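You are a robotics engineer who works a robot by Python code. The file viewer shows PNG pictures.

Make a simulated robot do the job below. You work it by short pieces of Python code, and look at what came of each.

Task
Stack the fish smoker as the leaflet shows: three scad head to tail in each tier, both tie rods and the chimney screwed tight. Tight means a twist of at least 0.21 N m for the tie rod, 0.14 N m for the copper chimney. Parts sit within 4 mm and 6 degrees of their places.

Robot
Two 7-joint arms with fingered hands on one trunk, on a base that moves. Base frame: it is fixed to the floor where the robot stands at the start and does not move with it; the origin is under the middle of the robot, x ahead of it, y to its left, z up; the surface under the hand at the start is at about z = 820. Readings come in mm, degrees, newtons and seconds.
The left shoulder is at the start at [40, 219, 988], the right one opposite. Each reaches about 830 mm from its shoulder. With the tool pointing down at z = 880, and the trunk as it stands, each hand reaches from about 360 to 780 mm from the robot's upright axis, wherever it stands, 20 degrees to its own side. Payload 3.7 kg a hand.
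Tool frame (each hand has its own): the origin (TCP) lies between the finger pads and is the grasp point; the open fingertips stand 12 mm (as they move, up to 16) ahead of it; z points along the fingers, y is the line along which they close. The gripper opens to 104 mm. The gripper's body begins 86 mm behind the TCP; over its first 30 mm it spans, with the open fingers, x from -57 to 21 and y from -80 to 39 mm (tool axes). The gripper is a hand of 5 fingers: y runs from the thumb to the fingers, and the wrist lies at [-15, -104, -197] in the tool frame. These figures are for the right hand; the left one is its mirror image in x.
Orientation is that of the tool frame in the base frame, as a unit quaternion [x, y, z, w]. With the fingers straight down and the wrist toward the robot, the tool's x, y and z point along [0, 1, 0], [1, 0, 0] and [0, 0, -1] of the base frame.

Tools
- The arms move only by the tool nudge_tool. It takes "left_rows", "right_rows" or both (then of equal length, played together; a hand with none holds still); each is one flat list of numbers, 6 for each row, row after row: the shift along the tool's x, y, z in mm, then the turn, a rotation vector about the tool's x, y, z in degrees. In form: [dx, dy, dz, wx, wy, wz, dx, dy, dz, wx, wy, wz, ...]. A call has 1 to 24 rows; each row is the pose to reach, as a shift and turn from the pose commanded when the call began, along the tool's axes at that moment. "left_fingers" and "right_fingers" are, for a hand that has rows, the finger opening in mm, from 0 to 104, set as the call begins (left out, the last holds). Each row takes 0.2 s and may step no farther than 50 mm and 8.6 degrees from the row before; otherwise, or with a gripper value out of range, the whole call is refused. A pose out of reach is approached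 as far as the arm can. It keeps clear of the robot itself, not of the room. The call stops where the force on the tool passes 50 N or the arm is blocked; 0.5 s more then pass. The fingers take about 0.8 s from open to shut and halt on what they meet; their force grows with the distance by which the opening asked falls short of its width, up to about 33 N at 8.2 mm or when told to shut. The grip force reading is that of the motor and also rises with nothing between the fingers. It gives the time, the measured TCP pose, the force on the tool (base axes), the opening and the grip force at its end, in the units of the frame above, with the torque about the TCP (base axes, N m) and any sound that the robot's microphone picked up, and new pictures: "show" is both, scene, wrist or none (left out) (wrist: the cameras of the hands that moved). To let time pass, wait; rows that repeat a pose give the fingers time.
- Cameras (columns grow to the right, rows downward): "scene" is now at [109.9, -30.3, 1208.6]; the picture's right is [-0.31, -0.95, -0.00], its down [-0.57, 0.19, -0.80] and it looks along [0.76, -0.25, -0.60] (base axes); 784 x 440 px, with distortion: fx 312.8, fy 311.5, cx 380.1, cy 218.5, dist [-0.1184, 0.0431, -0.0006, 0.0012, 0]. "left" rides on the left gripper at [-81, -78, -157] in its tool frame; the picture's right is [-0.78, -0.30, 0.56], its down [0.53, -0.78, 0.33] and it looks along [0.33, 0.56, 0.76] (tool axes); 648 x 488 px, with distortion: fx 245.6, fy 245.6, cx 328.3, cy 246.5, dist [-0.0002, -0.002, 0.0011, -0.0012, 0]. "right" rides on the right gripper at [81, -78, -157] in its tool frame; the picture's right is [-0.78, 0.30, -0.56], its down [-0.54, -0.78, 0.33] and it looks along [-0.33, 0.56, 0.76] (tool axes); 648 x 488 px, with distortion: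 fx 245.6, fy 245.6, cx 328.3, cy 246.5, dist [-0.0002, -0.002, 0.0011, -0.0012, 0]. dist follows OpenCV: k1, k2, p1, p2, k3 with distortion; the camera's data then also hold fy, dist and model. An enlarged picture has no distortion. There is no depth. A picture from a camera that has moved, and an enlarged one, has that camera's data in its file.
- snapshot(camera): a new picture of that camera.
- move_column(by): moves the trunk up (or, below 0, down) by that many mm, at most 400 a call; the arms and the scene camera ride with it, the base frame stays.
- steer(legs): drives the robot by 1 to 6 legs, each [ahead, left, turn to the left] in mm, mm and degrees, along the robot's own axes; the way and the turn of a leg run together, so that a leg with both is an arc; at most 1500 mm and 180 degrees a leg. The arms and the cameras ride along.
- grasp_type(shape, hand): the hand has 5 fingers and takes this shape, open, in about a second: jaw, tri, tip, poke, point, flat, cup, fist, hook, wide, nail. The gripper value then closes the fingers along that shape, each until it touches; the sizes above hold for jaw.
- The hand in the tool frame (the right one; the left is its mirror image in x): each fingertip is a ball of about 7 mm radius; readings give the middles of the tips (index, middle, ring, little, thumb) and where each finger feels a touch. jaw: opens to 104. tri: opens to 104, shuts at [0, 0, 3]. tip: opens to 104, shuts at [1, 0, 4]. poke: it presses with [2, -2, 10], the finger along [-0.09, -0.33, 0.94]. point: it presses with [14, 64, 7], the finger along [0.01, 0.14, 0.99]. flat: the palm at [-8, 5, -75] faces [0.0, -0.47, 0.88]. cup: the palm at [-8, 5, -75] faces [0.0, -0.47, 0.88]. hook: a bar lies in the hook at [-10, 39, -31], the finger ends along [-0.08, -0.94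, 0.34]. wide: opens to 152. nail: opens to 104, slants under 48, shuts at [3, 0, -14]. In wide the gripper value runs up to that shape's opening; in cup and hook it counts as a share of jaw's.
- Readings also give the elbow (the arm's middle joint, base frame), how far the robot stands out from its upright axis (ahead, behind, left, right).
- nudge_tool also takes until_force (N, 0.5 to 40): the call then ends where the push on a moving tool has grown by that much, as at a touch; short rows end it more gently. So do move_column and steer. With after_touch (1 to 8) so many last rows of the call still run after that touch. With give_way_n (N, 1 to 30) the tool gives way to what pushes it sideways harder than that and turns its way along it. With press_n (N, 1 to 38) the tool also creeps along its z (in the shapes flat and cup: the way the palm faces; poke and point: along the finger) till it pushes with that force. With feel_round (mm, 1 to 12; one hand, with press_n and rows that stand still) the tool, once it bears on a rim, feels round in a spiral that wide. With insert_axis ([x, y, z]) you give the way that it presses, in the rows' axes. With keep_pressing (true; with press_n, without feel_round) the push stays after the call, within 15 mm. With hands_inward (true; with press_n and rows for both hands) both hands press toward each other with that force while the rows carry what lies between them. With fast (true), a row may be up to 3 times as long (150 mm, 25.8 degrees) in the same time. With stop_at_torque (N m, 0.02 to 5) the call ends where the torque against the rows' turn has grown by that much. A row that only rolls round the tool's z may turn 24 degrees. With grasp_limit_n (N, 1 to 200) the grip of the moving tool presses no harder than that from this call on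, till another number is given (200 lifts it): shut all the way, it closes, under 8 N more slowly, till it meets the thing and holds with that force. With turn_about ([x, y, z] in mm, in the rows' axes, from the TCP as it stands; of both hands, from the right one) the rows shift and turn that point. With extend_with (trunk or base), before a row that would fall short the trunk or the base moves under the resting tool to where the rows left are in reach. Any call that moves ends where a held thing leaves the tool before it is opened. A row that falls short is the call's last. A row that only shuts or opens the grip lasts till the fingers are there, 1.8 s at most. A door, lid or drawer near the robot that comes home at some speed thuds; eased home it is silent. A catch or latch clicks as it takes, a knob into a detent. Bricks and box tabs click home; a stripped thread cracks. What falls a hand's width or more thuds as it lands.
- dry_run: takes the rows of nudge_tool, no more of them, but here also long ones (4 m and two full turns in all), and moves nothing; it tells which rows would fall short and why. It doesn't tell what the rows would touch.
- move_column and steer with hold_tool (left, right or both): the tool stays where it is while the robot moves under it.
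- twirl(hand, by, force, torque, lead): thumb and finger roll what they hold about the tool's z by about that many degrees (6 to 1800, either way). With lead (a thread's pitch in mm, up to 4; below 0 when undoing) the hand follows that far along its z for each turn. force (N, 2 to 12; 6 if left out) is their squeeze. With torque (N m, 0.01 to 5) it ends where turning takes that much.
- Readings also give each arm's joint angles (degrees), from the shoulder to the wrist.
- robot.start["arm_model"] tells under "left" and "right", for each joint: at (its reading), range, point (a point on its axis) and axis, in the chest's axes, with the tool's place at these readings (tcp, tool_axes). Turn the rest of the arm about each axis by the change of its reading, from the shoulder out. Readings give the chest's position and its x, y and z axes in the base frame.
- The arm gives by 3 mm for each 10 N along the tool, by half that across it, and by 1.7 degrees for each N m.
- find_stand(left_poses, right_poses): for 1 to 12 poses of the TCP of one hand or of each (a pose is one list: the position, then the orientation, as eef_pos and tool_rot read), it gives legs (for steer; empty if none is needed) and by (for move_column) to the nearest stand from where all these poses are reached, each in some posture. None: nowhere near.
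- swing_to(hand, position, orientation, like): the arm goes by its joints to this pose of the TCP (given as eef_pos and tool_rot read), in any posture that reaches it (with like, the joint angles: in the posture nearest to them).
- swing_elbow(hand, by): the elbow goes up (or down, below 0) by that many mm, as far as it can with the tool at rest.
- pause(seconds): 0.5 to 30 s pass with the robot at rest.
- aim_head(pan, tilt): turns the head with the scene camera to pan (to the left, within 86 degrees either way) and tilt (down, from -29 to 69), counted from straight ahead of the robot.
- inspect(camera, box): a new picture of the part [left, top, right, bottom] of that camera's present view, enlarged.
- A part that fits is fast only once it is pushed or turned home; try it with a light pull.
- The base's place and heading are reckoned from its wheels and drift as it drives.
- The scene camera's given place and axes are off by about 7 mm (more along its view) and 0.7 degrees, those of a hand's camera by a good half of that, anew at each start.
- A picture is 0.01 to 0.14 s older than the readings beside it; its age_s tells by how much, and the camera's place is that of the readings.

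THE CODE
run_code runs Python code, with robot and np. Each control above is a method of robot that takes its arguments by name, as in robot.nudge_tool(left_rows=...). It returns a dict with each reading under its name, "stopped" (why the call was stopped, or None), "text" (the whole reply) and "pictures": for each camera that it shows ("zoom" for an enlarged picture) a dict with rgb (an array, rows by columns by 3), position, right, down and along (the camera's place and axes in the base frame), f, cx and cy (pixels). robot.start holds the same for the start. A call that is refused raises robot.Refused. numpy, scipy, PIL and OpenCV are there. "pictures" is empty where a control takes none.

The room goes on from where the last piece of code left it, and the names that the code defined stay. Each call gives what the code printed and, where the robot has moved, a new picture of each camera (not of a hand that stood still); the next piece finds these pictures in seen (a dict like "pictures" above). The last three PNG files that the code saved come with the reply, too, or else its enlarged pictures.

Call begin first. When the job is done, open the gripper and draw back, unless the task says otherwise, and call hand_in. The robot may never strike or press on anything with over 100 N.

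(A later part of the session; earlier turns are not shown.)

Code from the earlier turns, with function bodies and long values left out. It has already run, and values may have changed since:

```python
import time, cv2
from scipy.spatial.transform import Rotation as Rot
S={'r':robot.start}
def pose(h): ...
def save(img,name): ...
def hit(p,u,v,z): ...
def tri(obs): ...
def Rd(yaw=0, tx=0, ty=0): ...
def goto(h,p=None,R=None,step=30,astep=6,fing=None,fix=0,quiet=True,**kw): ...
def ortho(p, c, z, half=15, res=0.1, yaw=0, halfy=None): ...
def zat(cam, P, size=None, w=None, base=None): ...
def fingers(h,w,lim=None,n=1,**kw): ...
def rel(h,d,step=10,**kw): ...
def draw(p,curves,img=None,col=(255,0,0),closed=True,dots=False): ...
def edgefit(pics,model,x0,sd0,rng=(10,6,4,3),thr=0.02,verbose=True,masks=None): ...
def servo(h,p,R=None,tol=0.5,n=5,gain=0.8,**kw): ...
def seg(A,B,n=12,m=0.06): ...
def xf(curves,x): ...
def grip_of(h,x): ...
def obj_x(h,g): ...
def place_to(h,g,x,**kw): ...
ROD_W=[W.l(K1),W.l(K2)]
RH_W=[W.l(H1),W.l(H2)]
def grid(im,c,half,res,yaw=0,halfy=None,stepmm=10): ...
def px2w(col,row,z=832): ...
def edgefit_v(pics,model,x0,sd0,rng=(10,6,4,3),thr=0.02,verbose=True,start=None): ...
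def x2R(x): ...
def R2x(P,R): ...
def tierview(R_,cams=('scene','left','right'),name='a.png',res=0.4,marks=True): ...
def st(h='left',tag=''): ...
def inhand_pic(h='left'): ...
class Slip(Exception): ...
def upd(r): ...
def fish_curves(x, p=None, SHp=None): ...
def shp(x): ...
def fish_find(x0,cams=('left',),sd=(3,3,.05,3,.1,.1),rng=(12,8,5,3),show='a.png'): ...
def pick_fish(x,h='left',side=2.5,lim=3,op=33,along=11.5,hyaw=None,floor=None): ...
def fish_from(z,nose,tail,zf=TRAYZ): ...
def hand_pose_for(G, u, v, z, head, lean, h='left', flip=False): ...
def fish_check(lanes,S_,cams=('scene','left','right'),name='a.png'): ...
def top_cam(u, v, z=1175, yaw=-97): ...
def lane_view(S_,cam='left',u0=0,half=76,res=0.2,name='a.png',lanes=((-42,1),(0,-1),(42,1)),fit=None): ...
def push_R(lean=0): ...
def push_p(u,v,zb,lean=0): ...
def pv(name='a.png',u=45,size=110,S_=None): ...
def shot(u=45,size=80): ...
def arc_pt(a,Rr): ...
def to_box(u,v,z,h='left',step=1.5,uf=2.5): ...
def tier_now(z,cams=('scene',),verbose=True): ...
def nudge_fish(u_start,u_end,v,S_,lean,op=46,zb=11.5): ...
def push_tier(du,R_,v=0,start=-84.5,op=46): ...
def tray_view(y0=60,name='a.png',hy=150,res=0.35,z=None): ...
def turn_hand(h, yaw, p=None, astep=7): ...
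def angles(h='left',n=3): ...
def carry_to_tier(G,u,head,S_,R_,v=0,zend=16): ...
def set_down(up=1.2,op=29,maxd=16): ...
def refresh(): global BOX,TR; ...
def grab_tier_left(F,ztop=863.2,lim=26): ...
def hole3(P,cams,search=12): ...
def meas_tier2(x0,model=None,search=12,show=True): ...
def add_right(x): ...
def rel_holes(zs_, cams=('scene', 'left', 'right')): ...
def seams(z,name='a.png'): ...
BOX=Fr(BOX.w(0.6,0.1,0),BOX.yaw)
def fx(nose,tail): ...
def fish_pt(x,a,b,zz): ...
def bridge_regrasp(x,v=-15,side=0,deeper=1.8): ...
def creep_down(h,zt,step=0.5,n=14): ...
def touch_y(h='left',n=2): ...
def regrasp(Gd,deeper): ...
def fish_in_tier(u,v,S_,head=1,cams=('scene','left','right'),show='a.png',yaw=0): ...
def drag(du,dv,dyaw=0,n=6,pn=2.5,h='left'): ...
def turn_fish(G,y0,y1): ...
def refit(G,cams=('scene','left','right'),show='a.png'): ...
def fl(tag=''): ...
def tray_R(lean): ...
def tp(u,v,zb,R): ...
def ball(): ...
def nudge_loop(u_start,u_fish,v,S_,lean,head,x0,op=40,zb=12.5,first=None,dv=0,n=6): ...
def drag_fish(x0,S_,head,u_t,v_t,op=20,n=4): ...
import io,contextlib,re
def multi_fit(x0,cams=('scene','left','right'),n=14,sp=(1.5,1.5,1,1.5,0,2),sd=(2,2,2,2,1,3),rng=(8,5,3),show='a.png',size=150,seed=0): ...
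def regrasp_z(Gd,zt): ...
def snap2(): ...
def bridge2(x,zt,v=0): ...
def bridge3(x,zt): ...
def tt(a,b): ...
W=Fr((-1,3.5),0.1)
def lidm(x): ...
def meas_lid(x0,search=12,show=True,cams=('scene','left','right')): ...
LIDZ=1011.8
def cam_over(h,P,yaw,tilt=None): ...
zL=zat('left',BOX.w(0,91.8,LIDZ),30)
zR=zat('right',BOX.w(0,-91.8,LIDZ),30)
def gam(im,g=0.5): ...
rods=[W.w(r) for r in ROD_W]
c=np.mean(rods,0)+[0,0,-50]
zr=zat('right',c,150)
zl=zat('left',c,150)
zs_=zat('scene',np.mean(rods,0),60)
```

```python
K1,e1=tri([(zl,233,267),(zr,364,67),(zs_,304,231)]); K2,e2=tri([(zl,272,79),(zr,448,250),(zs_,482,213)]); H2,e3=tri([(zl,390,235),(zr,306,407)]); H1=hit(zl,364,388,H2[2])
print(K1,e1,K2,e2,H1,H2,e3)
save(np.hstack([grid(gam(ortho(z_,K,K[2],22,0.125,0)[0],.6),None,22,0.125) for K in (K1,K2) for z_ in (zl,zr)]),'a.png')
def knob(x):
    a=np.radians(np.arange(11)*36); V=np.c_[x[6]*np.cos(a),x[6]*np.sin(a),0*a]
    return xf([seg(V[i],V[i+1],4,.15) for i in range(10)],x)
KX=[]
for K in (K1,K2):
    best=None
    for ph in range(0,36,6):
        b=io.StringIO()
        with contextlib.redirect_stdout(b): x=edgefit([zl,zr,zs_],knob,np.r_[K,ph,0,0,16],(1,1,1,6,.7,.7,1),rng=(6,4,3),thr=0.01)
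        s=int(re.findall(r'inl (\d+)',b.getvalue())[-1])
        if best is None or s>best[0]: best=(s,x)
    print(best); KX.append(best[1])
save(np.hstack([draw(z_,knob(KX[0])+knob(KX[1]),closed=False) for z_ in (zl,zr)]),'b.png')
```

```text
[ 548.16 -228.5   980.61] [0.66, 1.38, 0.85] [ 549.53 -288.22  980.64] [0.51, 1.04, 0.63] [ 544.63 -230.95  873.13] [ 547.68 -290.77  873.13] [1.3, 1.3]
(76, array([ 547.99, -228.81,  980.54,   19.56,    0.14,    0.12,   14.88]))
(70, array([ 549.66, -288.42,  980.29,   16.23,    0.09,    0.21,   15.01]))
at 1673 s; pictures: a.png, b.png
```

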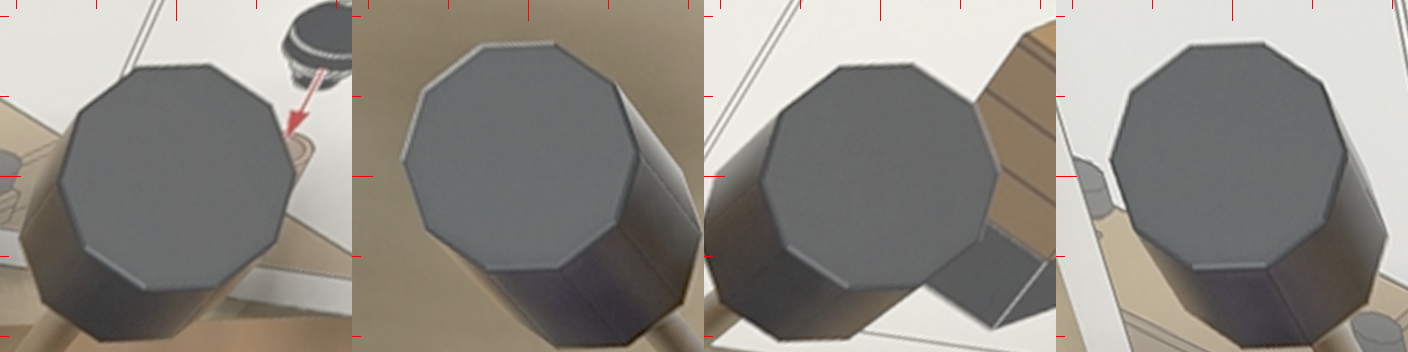

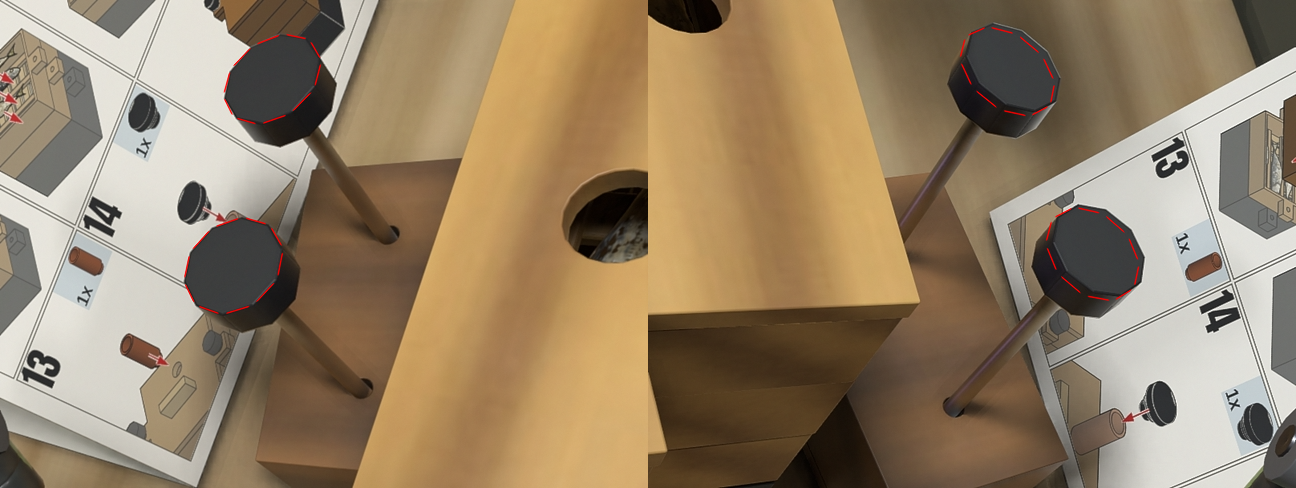

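```python
K1=np.array([548.3,-228.7,980.6]); ax1=np.array([3.0,2.4,107.5]); ax1/=np.linalg.norm(ax1)
goto('right',BOX.w(0,-230,1110),Rd(83))
R=Rd(-34.5); c=K1-R.apply([0,-1.0,0])
goto('left',c+[0,0,90],R,fing=48)
goto('left',c+[0,0,30],R,step=12,until_force=3)
servo('left',c+[0,0,18],R,tol=0.8,n=3,until_force=3); upd(robot.pause(seconds=0.5))
zl=zat('left',K1,70); zr=zat('right',K1,70); 
b=io.StringIO()
x=edgefit([zl],knob,np.r_[K1,19.5,0,0,14.9],(2,2,.05,2,.1,.1,.1),rng=(10,6,3),thr=0.01)
save(np.hstack([draw(z_,knob(x),closed=False) for z_ in (zl,zr)]),'a.png')
```

```text
left servo n=2 err [-0.12 -1.83 -1.  ] ang 0.23
fit [ 548.5  -228.69  980.6    19.46   -0.      0.     14.92] inl 35/40
at 1682 s; pictures: scene, right, left, a.png
```

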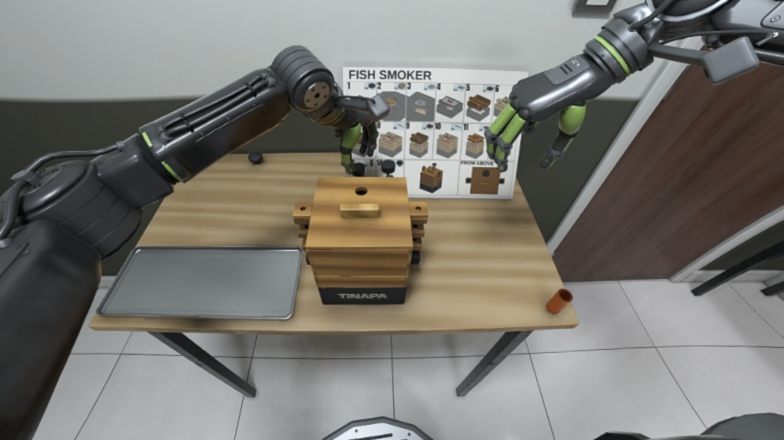

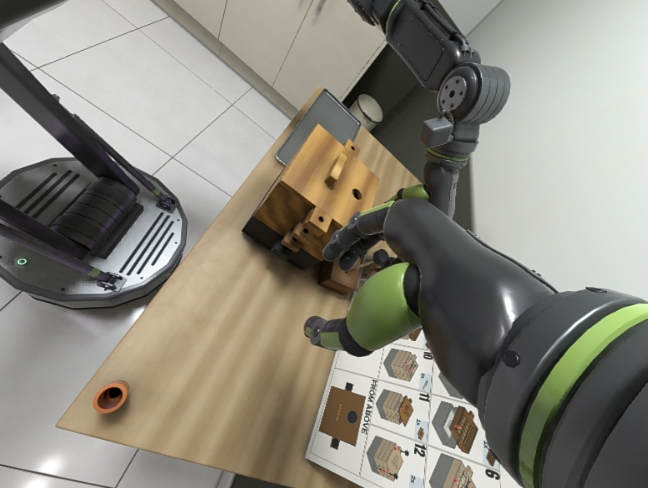

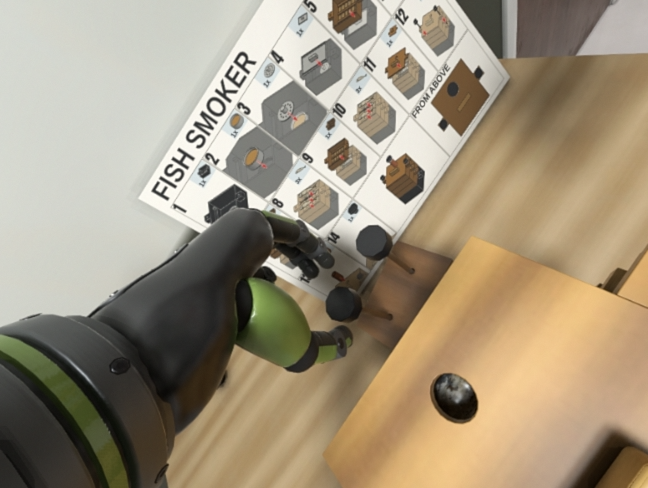

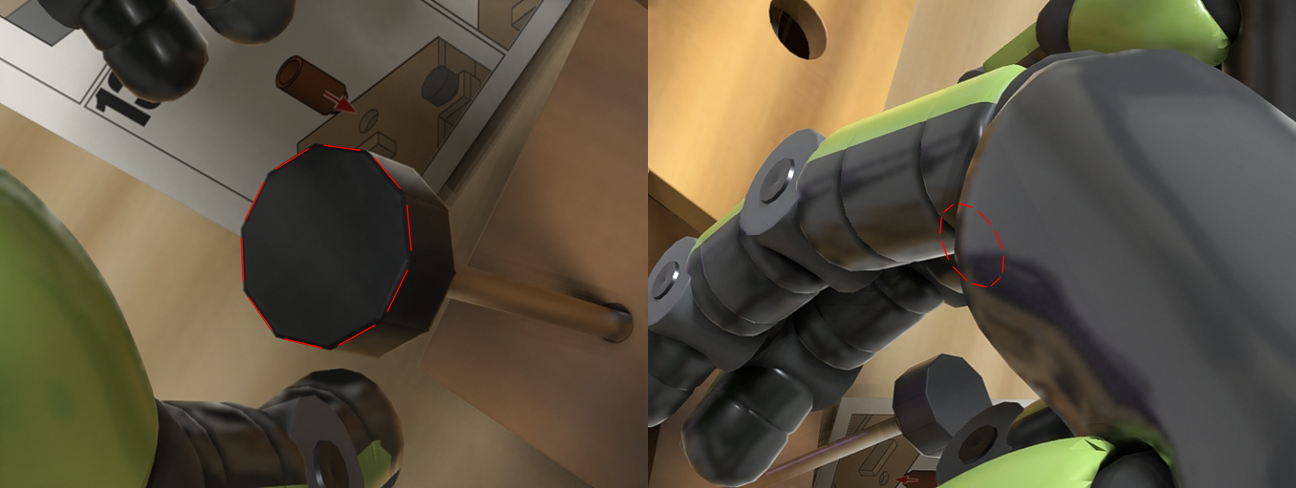

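```python
K1=np.array([548.5,-228.7,980.6])
def tilt_to(ax): 
    ax=np.array(ax,float)/np.linalg.norm(ax); w=np.cross([0,0,1],ax); return Rot.from_rotvec(w/np.linalg.norm(w)*np.arccos(ax[2]))
R=tilt_to(ax1)*Rd(-34.5); c=K1-R.apply([0,-0.5,0])
r=goto('left',c+ax1*4,R,step=4,astep=1,until_force=3); assert not r['stopped']
servo('left',c-ax1*2.0,R,tol=0.7,n=5,until_force=3)
upd(robot.nudge_tool(left_rows=[0.]*6*2,left_fingers=0,grasp_limit_n=15)); st('left','closed')
r=rel('left',ax1*12,step=2,until_force=4); upd(robot.pause(seconds=0.5)); st()
zl=zat('left',K1+[0,0,-50],140); save(zl['rgb'],'a.png')
```

```text
left servo n=4 err [-1.16  0.83  0.3 ] ang 0.21
closed t=1689.6 p [547.7, -228.2, 978.7] w 23.0 gf 10.5 F [-0.1, 0.21, 0.13] tips [[-9.2, 16.1, 4.9], [9.3, 16.2, 4.3], [1.3, -22.1, 3.1]] touch [[-7.4, 10.8, 4.9], [7.5, 10.8, 3.7], [1.1, -17.7, 1.7]] 
 t=1691.9 p [547.2, -227.6, 990.0] w 21.1 gf 14.9 F [-0.12, 0.02, -0.38] tips [[-8.7, 15.7, 4.0], [8.4, 15.4, 3.5], [0.1, -22.2, 2.5]] touch [[-8.2, 10.7, 4.0], [6.4, 11.2, 4.7], [-0.1, -16.7, 2.6]]
at 1692 s; pictures: scene, left, a.png
```

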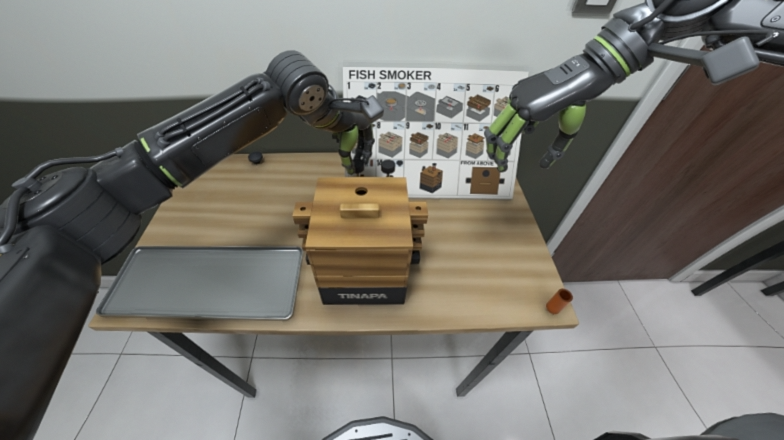

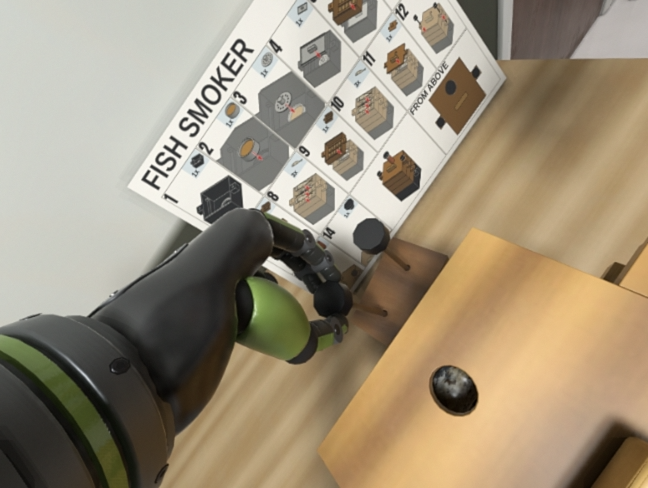

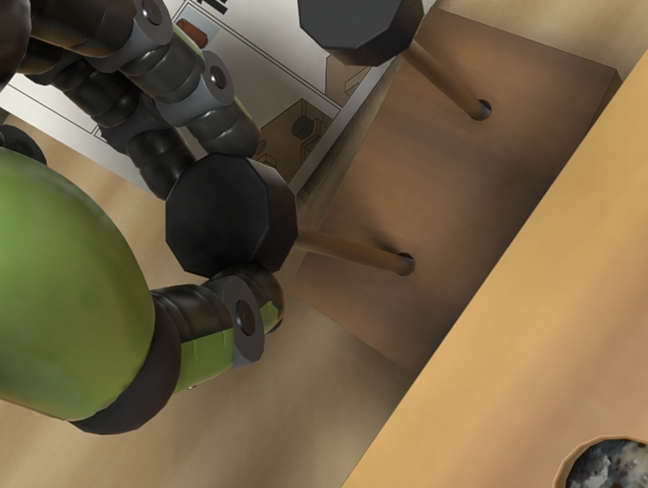

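```python
r=rel('left',ax1*60,step=4,until_force=4); st(); assert not r['stopped']
print(S['r']['trunk travel left (down, up)'])
upd(robot.move_column(by=float(min(80,S['r']['trunk travel left (down, up)'][1]-8)))); st()
p,R=pose('left'); goto('left',[p[0],p[1],1195],R,step=15)
goto('left',BOX.w(0,125,1195),Rd(-45),step=15,astep=3); st()
goto('right',BOX.w(-20,-150,1150),Rd(83))
upd(robot.aim_head(pan=0,tilt=42)); upd(robot.pause(seconds=0.5))
p,R=pose('left'); c=p+R.apply([0,0,85])
zs_=zat('scene',c,200); zr=zat('right',c,200); zl=zat('left',c,150); save(np.hstack([zr['rgb'],zl['rgb']]),'a.png'); save(zs_['rgb'],'b.png')
```

```text
t=1695.8 p [550.6, -225.8, 1050.1] w 21.0 gf 14.9 F [-0.5, -0.4, -0.4] tips [[-8.6, 15.2, 3.8], [9.1, 14.9, 3.9], [0.1, -22.2, 2.5]] touch [[-7.2, 11.3, 4.7], [6.3, 11.5, 4.1], [-0.1, -17.2, 2.8]] 
[-409.0, 63.0]
 t=1697.1 p [551.2, -227.5, 1103.6] w 21.0 gf 15.3 F [-0.7, -0.7, -0.2] tips [[-8.6, 15.2, 3.8], [9.1, 14.9, 3.9], [0.1, -22.2, 2.5]] touch [[-7.4, 11.2, 4.0], [7.0, 11.4, 3.6], [-0.1, -17.5, 2.5]] 
 t=1703.2 p [420.9, -96.4, 1197.3] w 20.5 gf 14.7 F [-0.3, 0.5, -0.4] tips [[-9.5, 14.8, 3.9], [9.7, 14.8, 3.6], [2.6, -21.7, 3.2]] touch [[-8.7, 11.0, 3.6], [8.0, 10.9, 3.8], [2.2, -17.2, 2.8]]
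at 1706 s; pictures: scene, right, left, a.png, b.png
```

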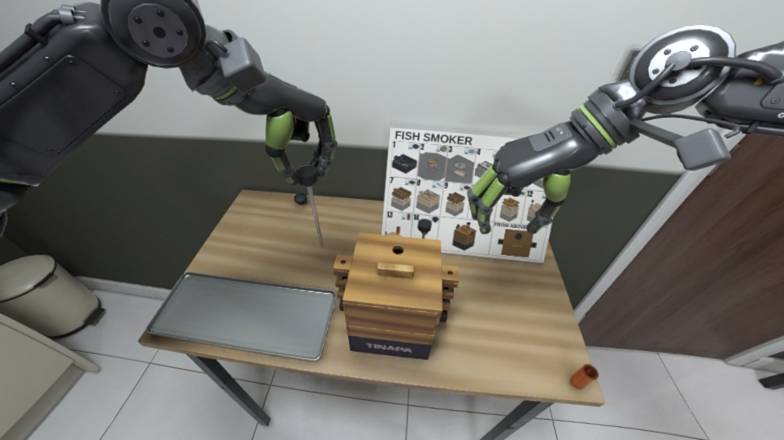

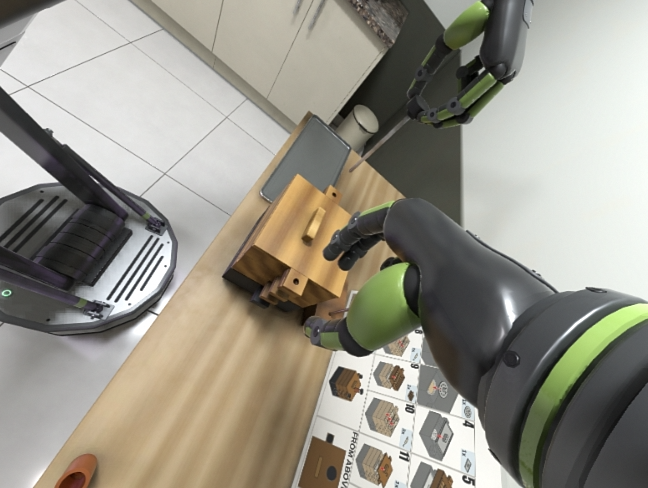

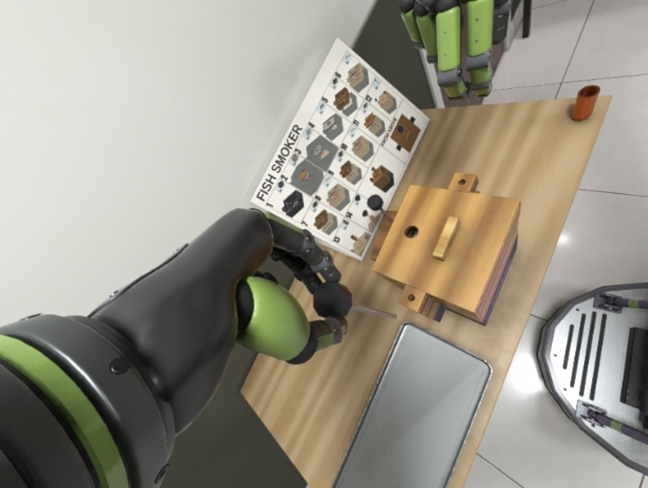

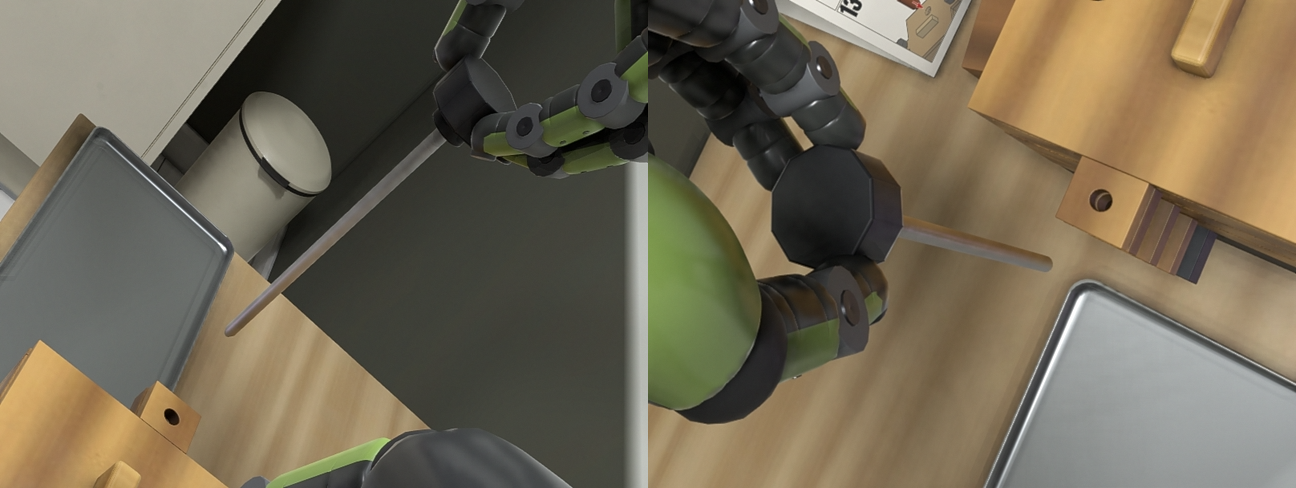

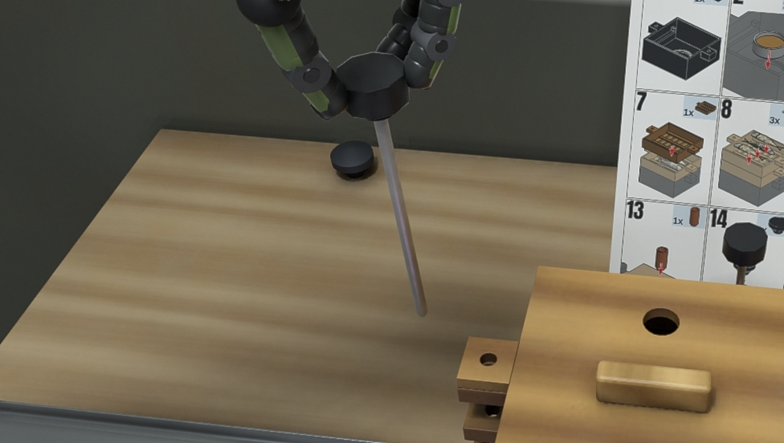

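```python
tip,e=tri([(zs_,423,315),(zr,229,332),(zl,400,265)]); top,e2=tri([(zs_,371,68),(zl,172,205)]); print(BOX.l(tip),e,BOX.l(top),e2,np.linalg.norm(top-tip))
```

```text
[  -1.93  122.99 1046.58] [0.5, 1.16, 0.68] [  -5.04  125.85 1201.71] [0.47, 0.47] 155.18363648193747
at 1706 s; pictures: none, as the robot has not moved
```

```python
RL=155.3
def rod_curves(x,p=None,zmax=RL,knob_=True):
    R=x2R(x); c=np.array(x[:3]); d=R.inv().apply(np.array(p['position'])-c); n=np.array([-d[1],d[0],0]); n/=np.linalg.norm(n); out=[]
    for sg in (1,-1): out.append(seg(sg*3*n+[0,0,-32],sg*3*n+[0,0,-zmax+3],22,.0))
    if zmax>=RL:
        a=np.arctan2(d[1],d[0])+np.radians(np.linspace(-50,50,5)); out.append(np.c_[2.6*np.cos(a),2.6*np.sin(a),np.full(5,-RL)])
    if knob_:
        a=np.radians(np.arange(11)*36); V=np.c_[14.9*np.cos(a),14.9*np.sin(a),0*a]; out+=[seg(V[i],V[i+1],3,.2) for i in range(10)]
    return [R.apply(C)+c for C in out]
def meas_rod(x0,cams=('scene','left','right'),show='a.png',zmax=RL,sd=(1.5,1.5,1.5,4,1,1),rng=(8,5,3)):
    x0=np.array(x0,float); c=x0[:3]+x2R(x0).apply([0,0,-zmax/2]); zs=[zat(k,c,190 if k!='left' and k!='right' else 165) for k in cams]; zs=[z for z in zs if z is not None]
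    x=edgefit_v(zs,lambda x,p:rod_curves(x,p,zmax),x0,sd,rng=rng,thr=0.012)
    t=x[:3]+x2R(x).apply([0,0,-RL]); a=BOX.R.inv().apply(x2R(x).apply([0,0,1])); print('top',BOX.l(x[:3]),'tip',BOX.l(t),'lean u,v',np.degrees(a[:2]))
    if show: save(np.hstack([cv2.resize(draw(z,rod_curves(x,z,zmax),closed=False),None,fx=380/z['rgb'].shape[0],fy=380/z['rgb'].shape[0],interpolation=cv2.INTER_AREA) for z in zs]),show)
    return x
Rk=tilt_to(top-tip)*Rot.from_euler('z',-45+18,degrees=True)
x=meas_rod(R2x(top,Rk),show=None); GR=grip_of('left',x); print(GR[0],GR[1].apply([0,0,-1]))
HL,e=hole3(BOX.w(0,91.5,LIDZ),('scene','left','right'),6); print('hole',BOX.l(HL),e)
place_to('left',GR,[HL[0],HL[1],LIDZ+8+RL,x[3],0,0],step=8,astep=1); upd(robot.pause(seconds=0.5))
x=meas_rod(obj_x('left',GR)); GR=grip_of('left',x); print(GR[0],GR[1].apply([0,0,-1]))
```

```text
fit [ 417.62  -94.87 1200.84  -28.06   -0.39   -1.78] inl 162/237
top [  -4.73  126.18 1200.84] tip [  -0.61  123.44 1045.62] lean u,v [-1.52  1.01]
[-0.81 -3.41 -3.54] [0.   0.03 1.  ]
hole [   1.9    91.43 1009.67] [0.39, 0.51, 0.57]
fit [ 422.02 -130.55 1171.81  -28.59    0.17   -0.19] inl 198/237
top [   3.94   91.28 1171.81] tip [   4.6    91.53 1016.51] lean u,v [-0.25 -0.09]
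[-0.03 -1.86 -2.66] [0.01 0.03 1.  ]
at 1709 s; pictures: scene, left, a.png
```

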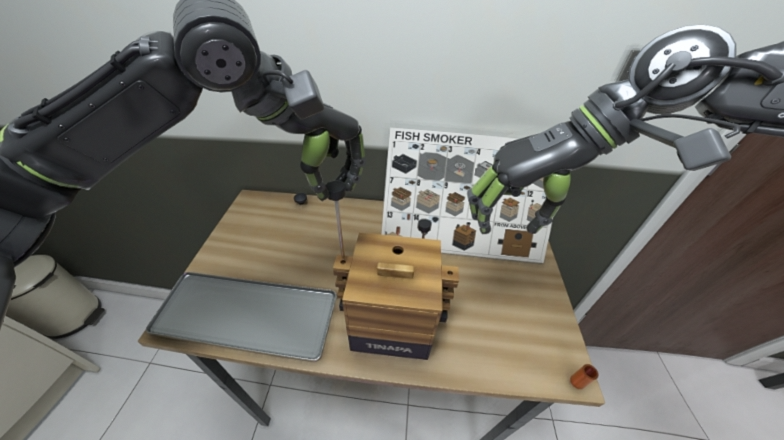

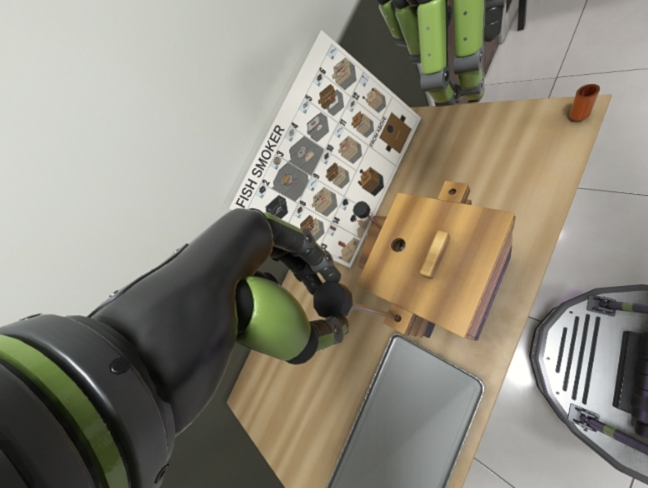

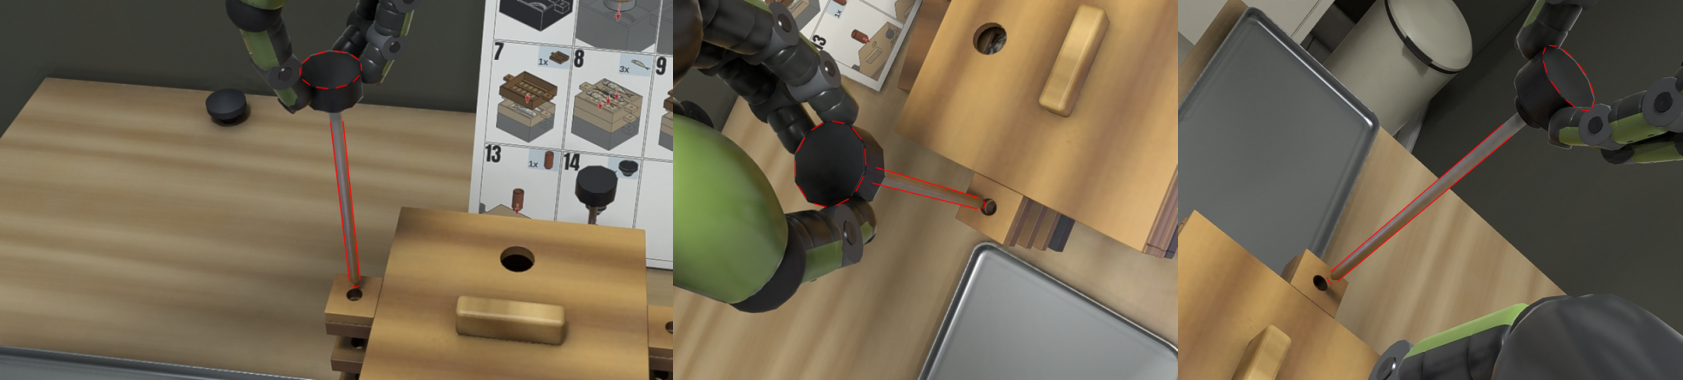

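```python
def align_rod(h,GR,sv,cams=('scene','left','right'),n=6,gap=5,tol=0.7,du=0):
    for k in range(n):
        x=meas_rod(obj_x(h,GR),cams,show=None,rng=(6,3)); GR=grip_of(h,x); t=x[:3]+x2R(x).apply([0,0,-RL])
        Hh,e=hole3(BOX.w(0.8,sv*91.6,LIDZ-1),cams,5); d=Hh+BOX.R.apply([du,0,gap])-t; print(k,'hole',BOX.l(Hh),e,'move',BOX.R.inv().apply(d))
        if np.linalg.norm(d[:2])<tol and abs(d[2])<3 and np.hypot(x[4],x[5])<0.6: break
        g=0.8 if np.linalg.norm(d[:2])<2 else 1
        tt_=t+d*g
        if np.hypot(x[4],x[5])>0.4: place_to(h,GR,[tt_[0],tt_[1],tt_[2]+RL,x[3],0,0],step=1.5,astep=.5,until_force=2)
        else: rel(h,d*g,step=1.5,until_force=2)
        upd(robot.pause(seconds=0.5))
    return GR,x,Hh
GR,x,Hh=align_rod('left',GR,1,du=-0.3)
zs=[zat(c,Hh,45) for c in ('scene','left','right')]; save(np.hstack([cv2.resize(z['rgb'],None,fx=300/z['rgb'].shape[0],fy=300/z['rgb'].shape[0]) for z in zs]),'a.png')
```

```text
fit [ 422.25 -130.51 1171.76  -29.19    0.06   -0.08] inl 197/237
top [   4.16   91.35 1171.76] tip [   4.42   91.4  1016.46] lean u,v [-0.1  -0.02]
0 hole [   2.32   91.73 1009.27] [0.34, 0.26, 0.37] move [-2.39  0.33 -2.19]
fit [ 418.73 -129.09 1170.55  -29.85   -0.22    0.27] inl 156/237
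top [   0.5    92.34 1170.55] tip [  -0.41   92.07 1015.25] lean u,v [0.34 0.1 ]
1 hole [   2.52   92.05 1009.07] [0.18, 0.18] move [ 2.63 -0.02 -1.18]
fit [ 421.82 -128.89 1167.68  -30.24   -0.42    0.08] inl 147/237
top [   3.53   92.9  1167.68] tip [   2.88   91.95 1012.38] lean u,v [0.24 0.35]
2 hole [   2.55   92.08 1008.93] [0.22, 0.22] move [-0.63  0.13  1.55]
at 1712 s; pictures: scene, left, a.png
```

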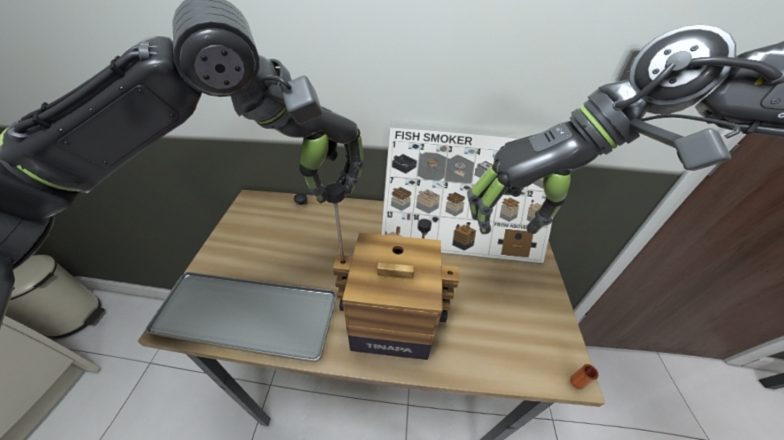

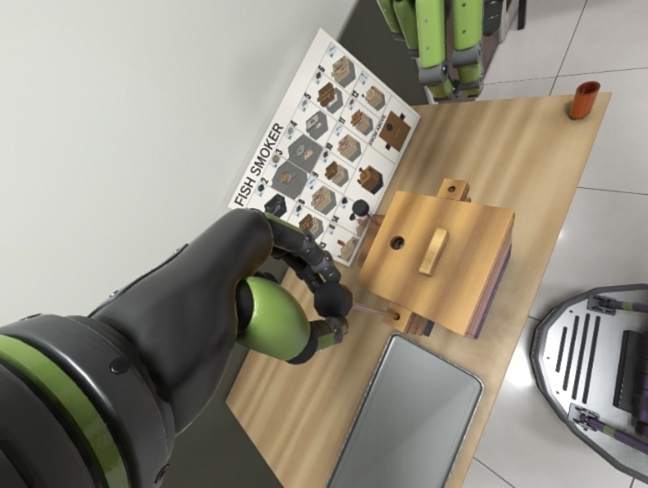

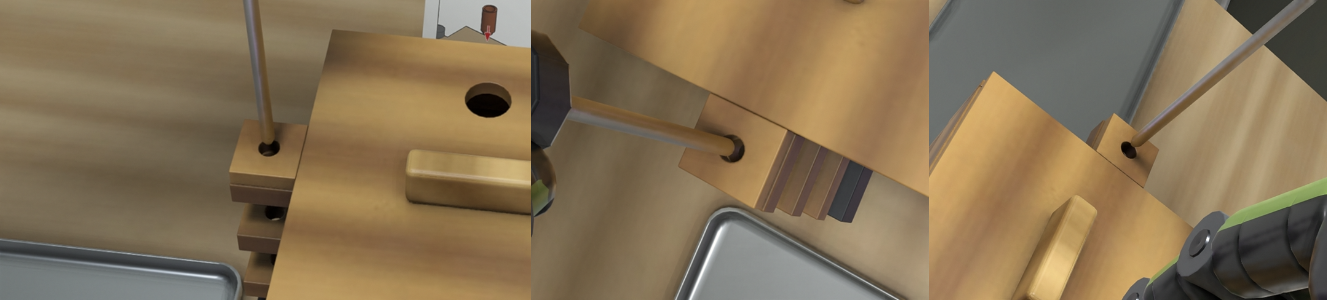

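```python
def rod_tip(h,GR):
    x=obj_x(h,GR); return BOX.l(x[:3]+x2R(x).apply([0,0,-RL]))
r=rel('left',[0,0,-28],step=1.5,until_force=2.5); upd(robot.pause(seconds=0.5)); st(); print(rod_tip('left',GR),S['r']['left_wrist_torque'])
if not r['stopped']:
    r=rel('left',[0,0,-40],step=2,until_force=2.5); upd(robot.pause(seconds=0.5)); st(); print(rod_tip('left',GR),S['r']['left_wrist_torque'])
zs=[zat(c,BOX.w(0,92,970),130) for c in ('scene','left')]; save(np.hstack([z['rgb'][:436] for z in zs]),'a.png')
```

```text
t=1717.1 p [423.5, -131.5, 1138.3] w 20.4 gf 15.3 F [-0.07, 0.22, -0.46] tips [[-9.2, 15.0, 3.9], [10.0, 15.1, 3.1], [0.4, -22.1, 2.6]] touch [[-6.3, 10.9, 4.8], [7.2, 10.1, 3.3], [0.5, -17.7, 3.1]] 
[  2.96  90.45 984.98] [-0.04, 0.05, -0.01]
 t=1722.4 p [422.9, -132.2, 1100.6] w 20.8 gf 14.8 F [0.24, -0.11, -0.18] tips [[-9.2, 15.0, 3.9], [8.6, 15.1, 5.3], [0.4, -22.1, 2.6]] touch [[-7.0, 11.0, 3.6], [7.3, 10.4, 4.0], [0.1, -17.1, 2.9]] 
[  2.45  89.68 947.28] [-0.02, -0.05, 0.03]
at 1722 s; pictures: scene, left, a.png
```

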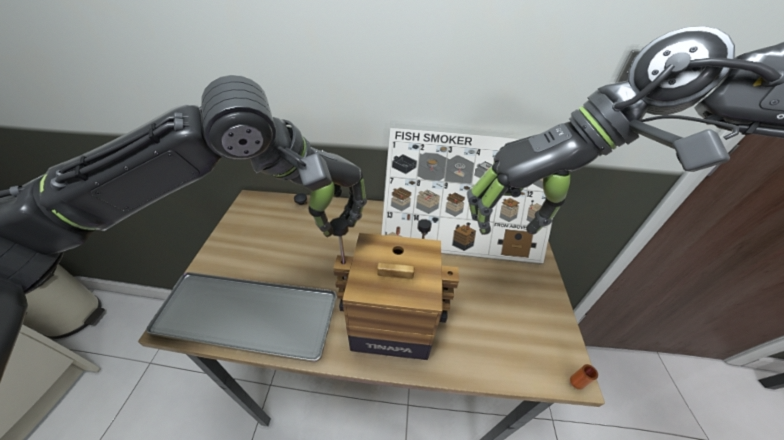

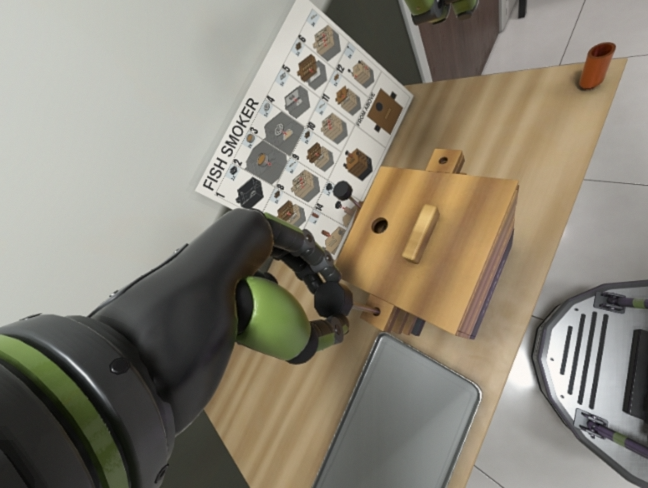

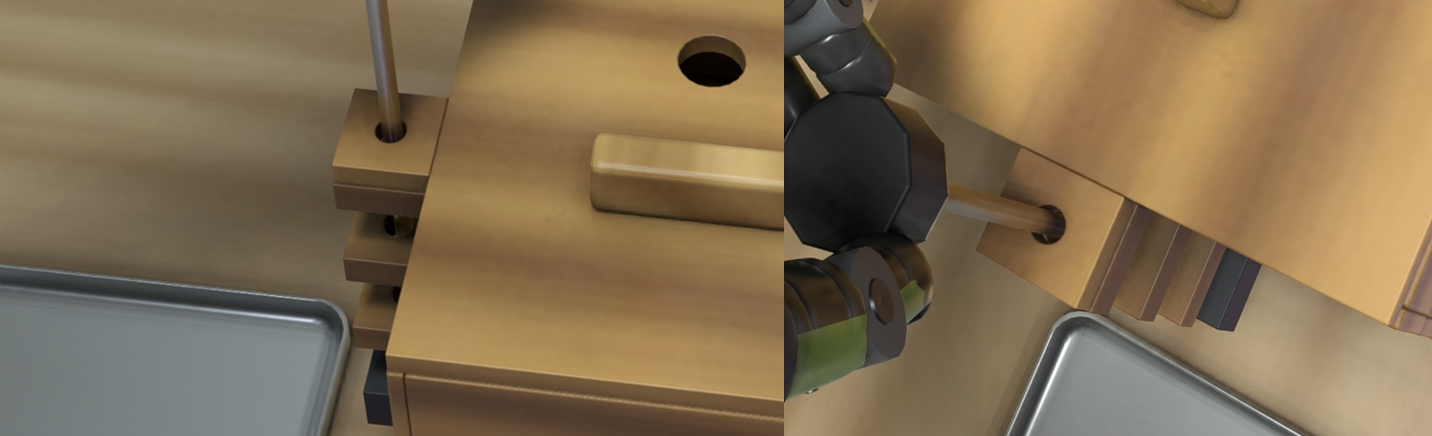

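```python
def feed(h,GR,tu,tv,zt,step=2,uf=2.5):
    t=rod_tip(h,GR); r=rel(h,BOX.R.apply([tu-t[0],tv-t[1],zt-t[2]]),step=step,until_force=uf); upd(robot.pause(seconds=0.5)); st(h); print('tip',rod_tip(h,GR),'T',S['r'][h+'_wrist_torque']); return r
r=feed('left',GR,2.0,91.6,936)
if not r['stopped']: r=feed('left',GR,1.8,91.6,900)
if not r['stopped']: r=feed('left',GR,1.8,91.6,878,step=1.2)
zs=[zat(c,BOX.w(0,92,970),150) for c in ('scene','left')]; save(np.hstack([z['rgb'][:436] for z in zs]),'a.png')
```

```text
t=1724.8 p [423.5, -129.6, 1086.6] w 20.8 gf 15.0 F [-0.22, -0.16, -0.72] tips [[-9.2, 15.0, 3.9], [8.6, 15.1, 5.3], [0.4, -22.1, 2.6]] touch [[-7.2, 11.2, 4.3], [7.1, 10.3, 4.0], [-0.5, -17.7, 2.8]] 
tip [  2.73  92.33 933.28] T [0.0, 0.0, 0.0]
 t=1729.6 p [421.5, -129.2, 1053.5] w 21.0 gf 14.8 F [-0.24, -0.39, -0.7] tips [[-7.5, 15.4, 4.2], [8.6, 15.1, 5.3], [1.2, -22.0, 2.8]] touch [[-6.1, 11.7, 4.1], [8.7, 10.1, 4.0], [0.9, -16.7, 2.8]] 
tip [  0.7   92.49 900.18] T [0.0, 0.0, -0.01]
 t=1734.7 p [422.1, -130.9, 1032.1] w 19.1 gf 15.1 F [-0.2, 0.27, -0.45] tips [[-9.7, 14.8, 4.1], [9.5, 14.5, 4.5], [-0.1, -22.1, 2.9]] touch [[-6.5, 10.1, 3.3], [6.8, 10.8, 3.8], [0.7, -16.4, 3.1]] 
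tip [  1.5   90.87 878.78] T [0.02, 0.01, -0.01]
at 1735 s; pictures: scene, left, a.png
```

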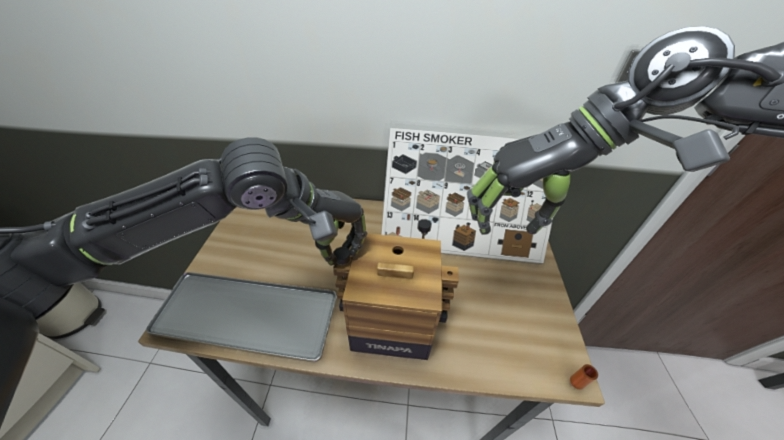

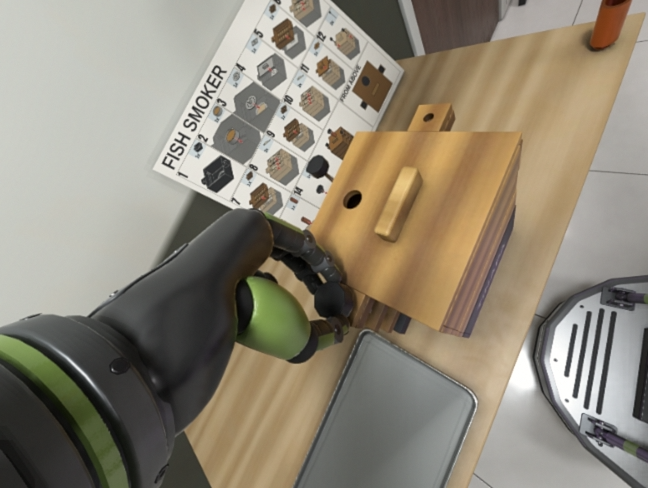

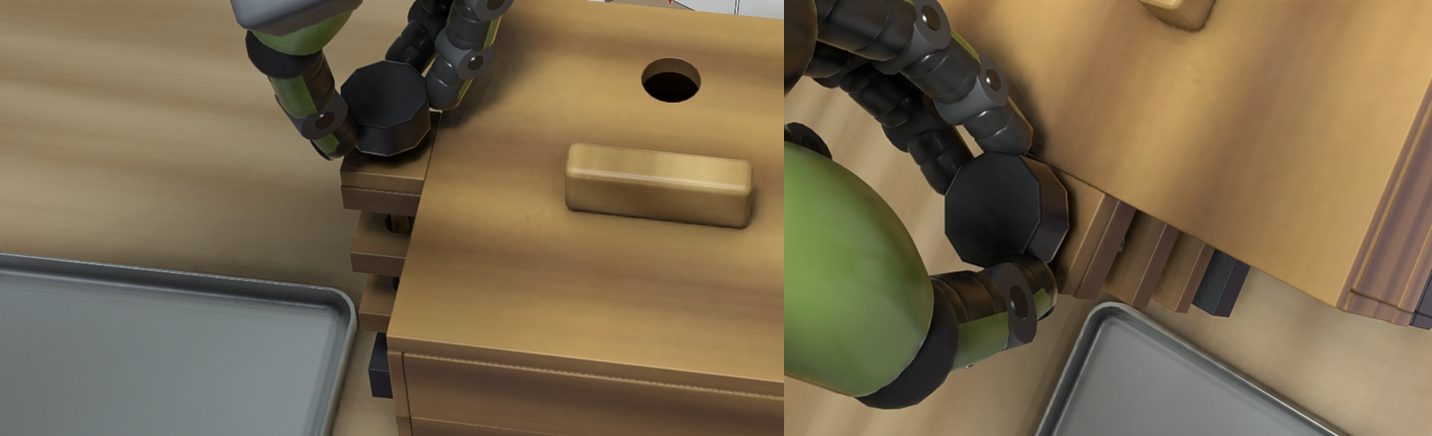

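```python
r=feed('left',GR,1.8,91.6,871.5,step=0.8,uf=2.2); print(r['text'][:200])
goto('right',BOX.w(-130,-60,1060),Rd(100),step=15); upd(robot.pause(seconds=0.5))
zs=[zat(c,BOX.w(0,92,1015),60) for c in ('scene','right')]; save(np.hstack([z['rgb'][:436] for z in zs]),'a.png')
```

```text
STOP stopped in row 2 (left hand): the force on the tool changed by as much as was asked; the commanded pose now lies on the row's line, as far along as the tool got
 t=1736.2 p [421.1, -131.5, 1031.7] w 18.4 gf 15.8 F [-3.28, -0.9, -0.95] tips [[-9.5, 13.8, 3.7], [9.5, 14.5, 4.5], [0.4, -22.9, 3.2]] touch [[-8.4, 10.0, 3.6], [6.8, 9.2, 3.7], [0.2, -17.6, 3.0]] 
tip [  0.31  90.01 878.39] T [0.03, -0.03, -0.02]
time_s: 1735.7
left_eef_pos: [421.1, -131.5, 1031.7]
left_tool_rot: [0.924, 0.382, -0.008, -0.012]
left_wrist_force: [-4.0, -0.9, -0.8]
left_wrist_torque: [0.01, 0.01, 0.0]
left_gripper_width: 18.4
le
at 1740 s; pictures: scene, right, a.png
```

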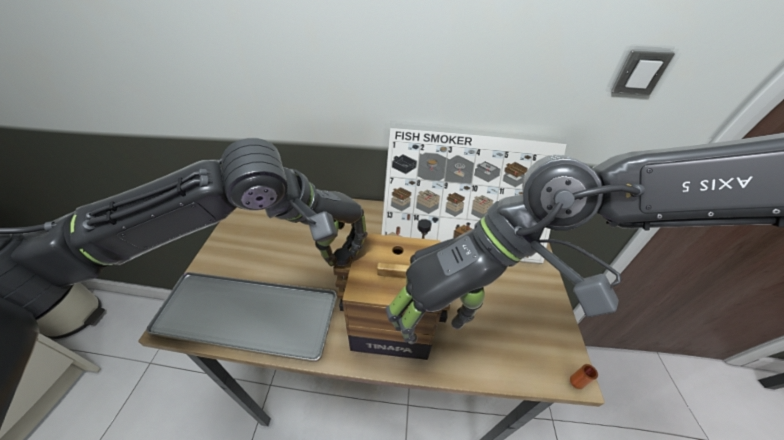

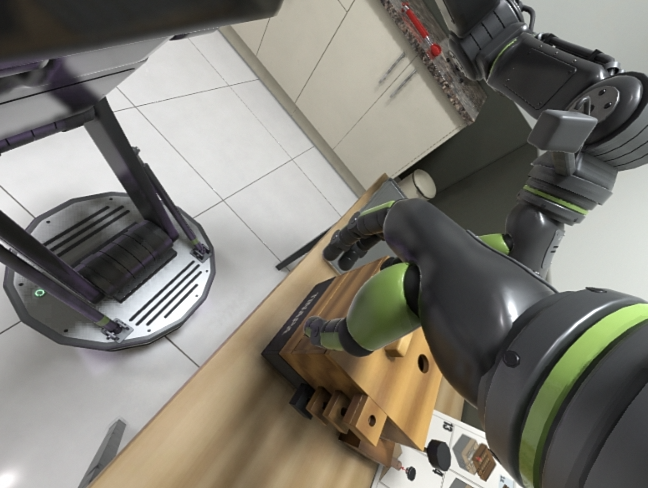

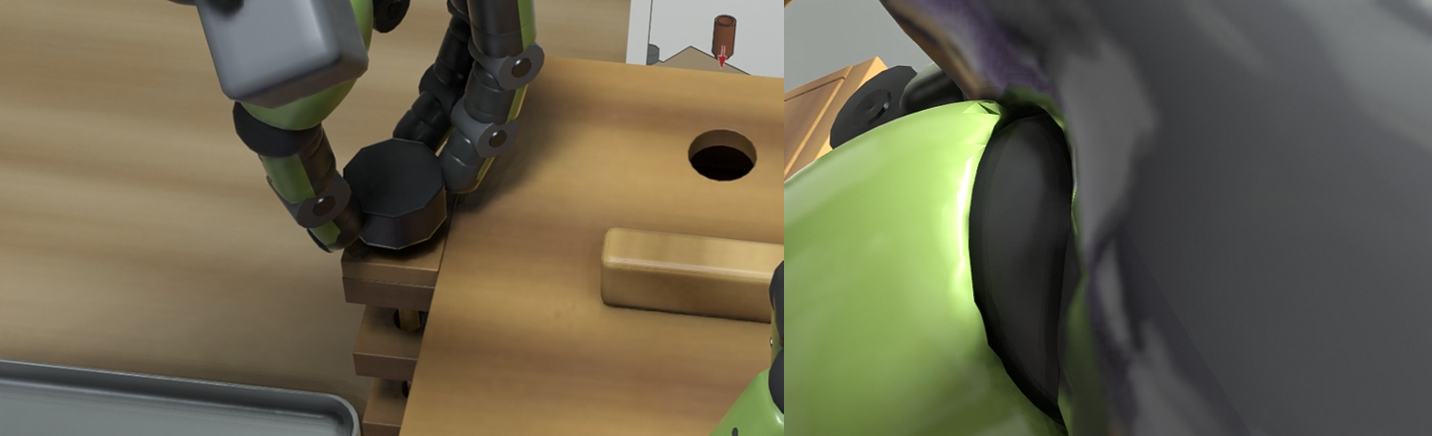

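```python
goto('right',BOX.w(-60,-150,1120),Rd(90)); goto('right',BOX.w(0,-200,1120),Rd(83))
upd(robot.pause(seconds=0.5)); st()
fingers('left',44); upd(robot.pause(seconds=0.8)); st()
def meas_knob(h,x0,cams=None,show='a.png',phases=True,sd=(2,2,2,6,.3,.3,.1)):
    cams=cams or ('scene',h); zs=[zat(c,x0[:3],55 if c!='scene' else 45) for c in cams]; best=None
    for ph in (range(0,36,9) if phases else [0]):
        b=io.StringIO(); xs=np.r_[x0[:3],x0[3]+ph,0,0,14.9]
        with contextlib.redirect_stdout(b): x=edgefit(zs,knob,xs,sd,rng=(12,7,4,3),thr=0.01)
        s=int(re.findall(r'inl (\d+)',b.getvalue())[-1])
        if best is None or s>best[0]: best=(s,x)
    x=best[1]; print('knob',BOX.l(x[:3]),'phase %.1f'%(x[3]%36),'inl',best[0])
    if show: save(np.hstack([draw(z,knob(x),closed=False)[:436] for z in zs]),show)
    return x
kx=meas_knob('left',obj_x('left',GR))
```

```text
t=1744.6 p [420.8, -132.0, 1031.5] w 19.5 gf 15.4 F [-3.77, -1.61, -1.33] tips [[-9.5, 13.8, 3.7], [8.4, 14.0, 3.5], [0.5, -23.5, 2.5]] touch [[-7.3, 9.6, 4.0], [6.8, 10.5, 4.1], [1.7, -18.6, 2.7]] 
left w 43.7 gf 0.1 F [0.4, -0.3, -0.9] p [420.8, -131.8, 1031.3] tips [[-8.0, 29.1, 4.1], [7.8, 29.3, 2.8], [25.6, -8.8, -55.6], [36.6, -7.9, -62.4], [-0.4, -30.1, 2.4]] [] None
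 t=1747.7 p [420.7, -131.9, 1031.4] w 43.7 gf 0.1 F [0.02, -0.11, -0.38] tips [[-8.0, 29.1, 4.1], [7.8, 29.3, 2.8], [-0.4, -30.1, 2.4]] touch None 
knob [  -1.06   91.14 1034.25] phase 5.1 inl 67
at 1748 s; pictures: scene, right, left, a.png
```

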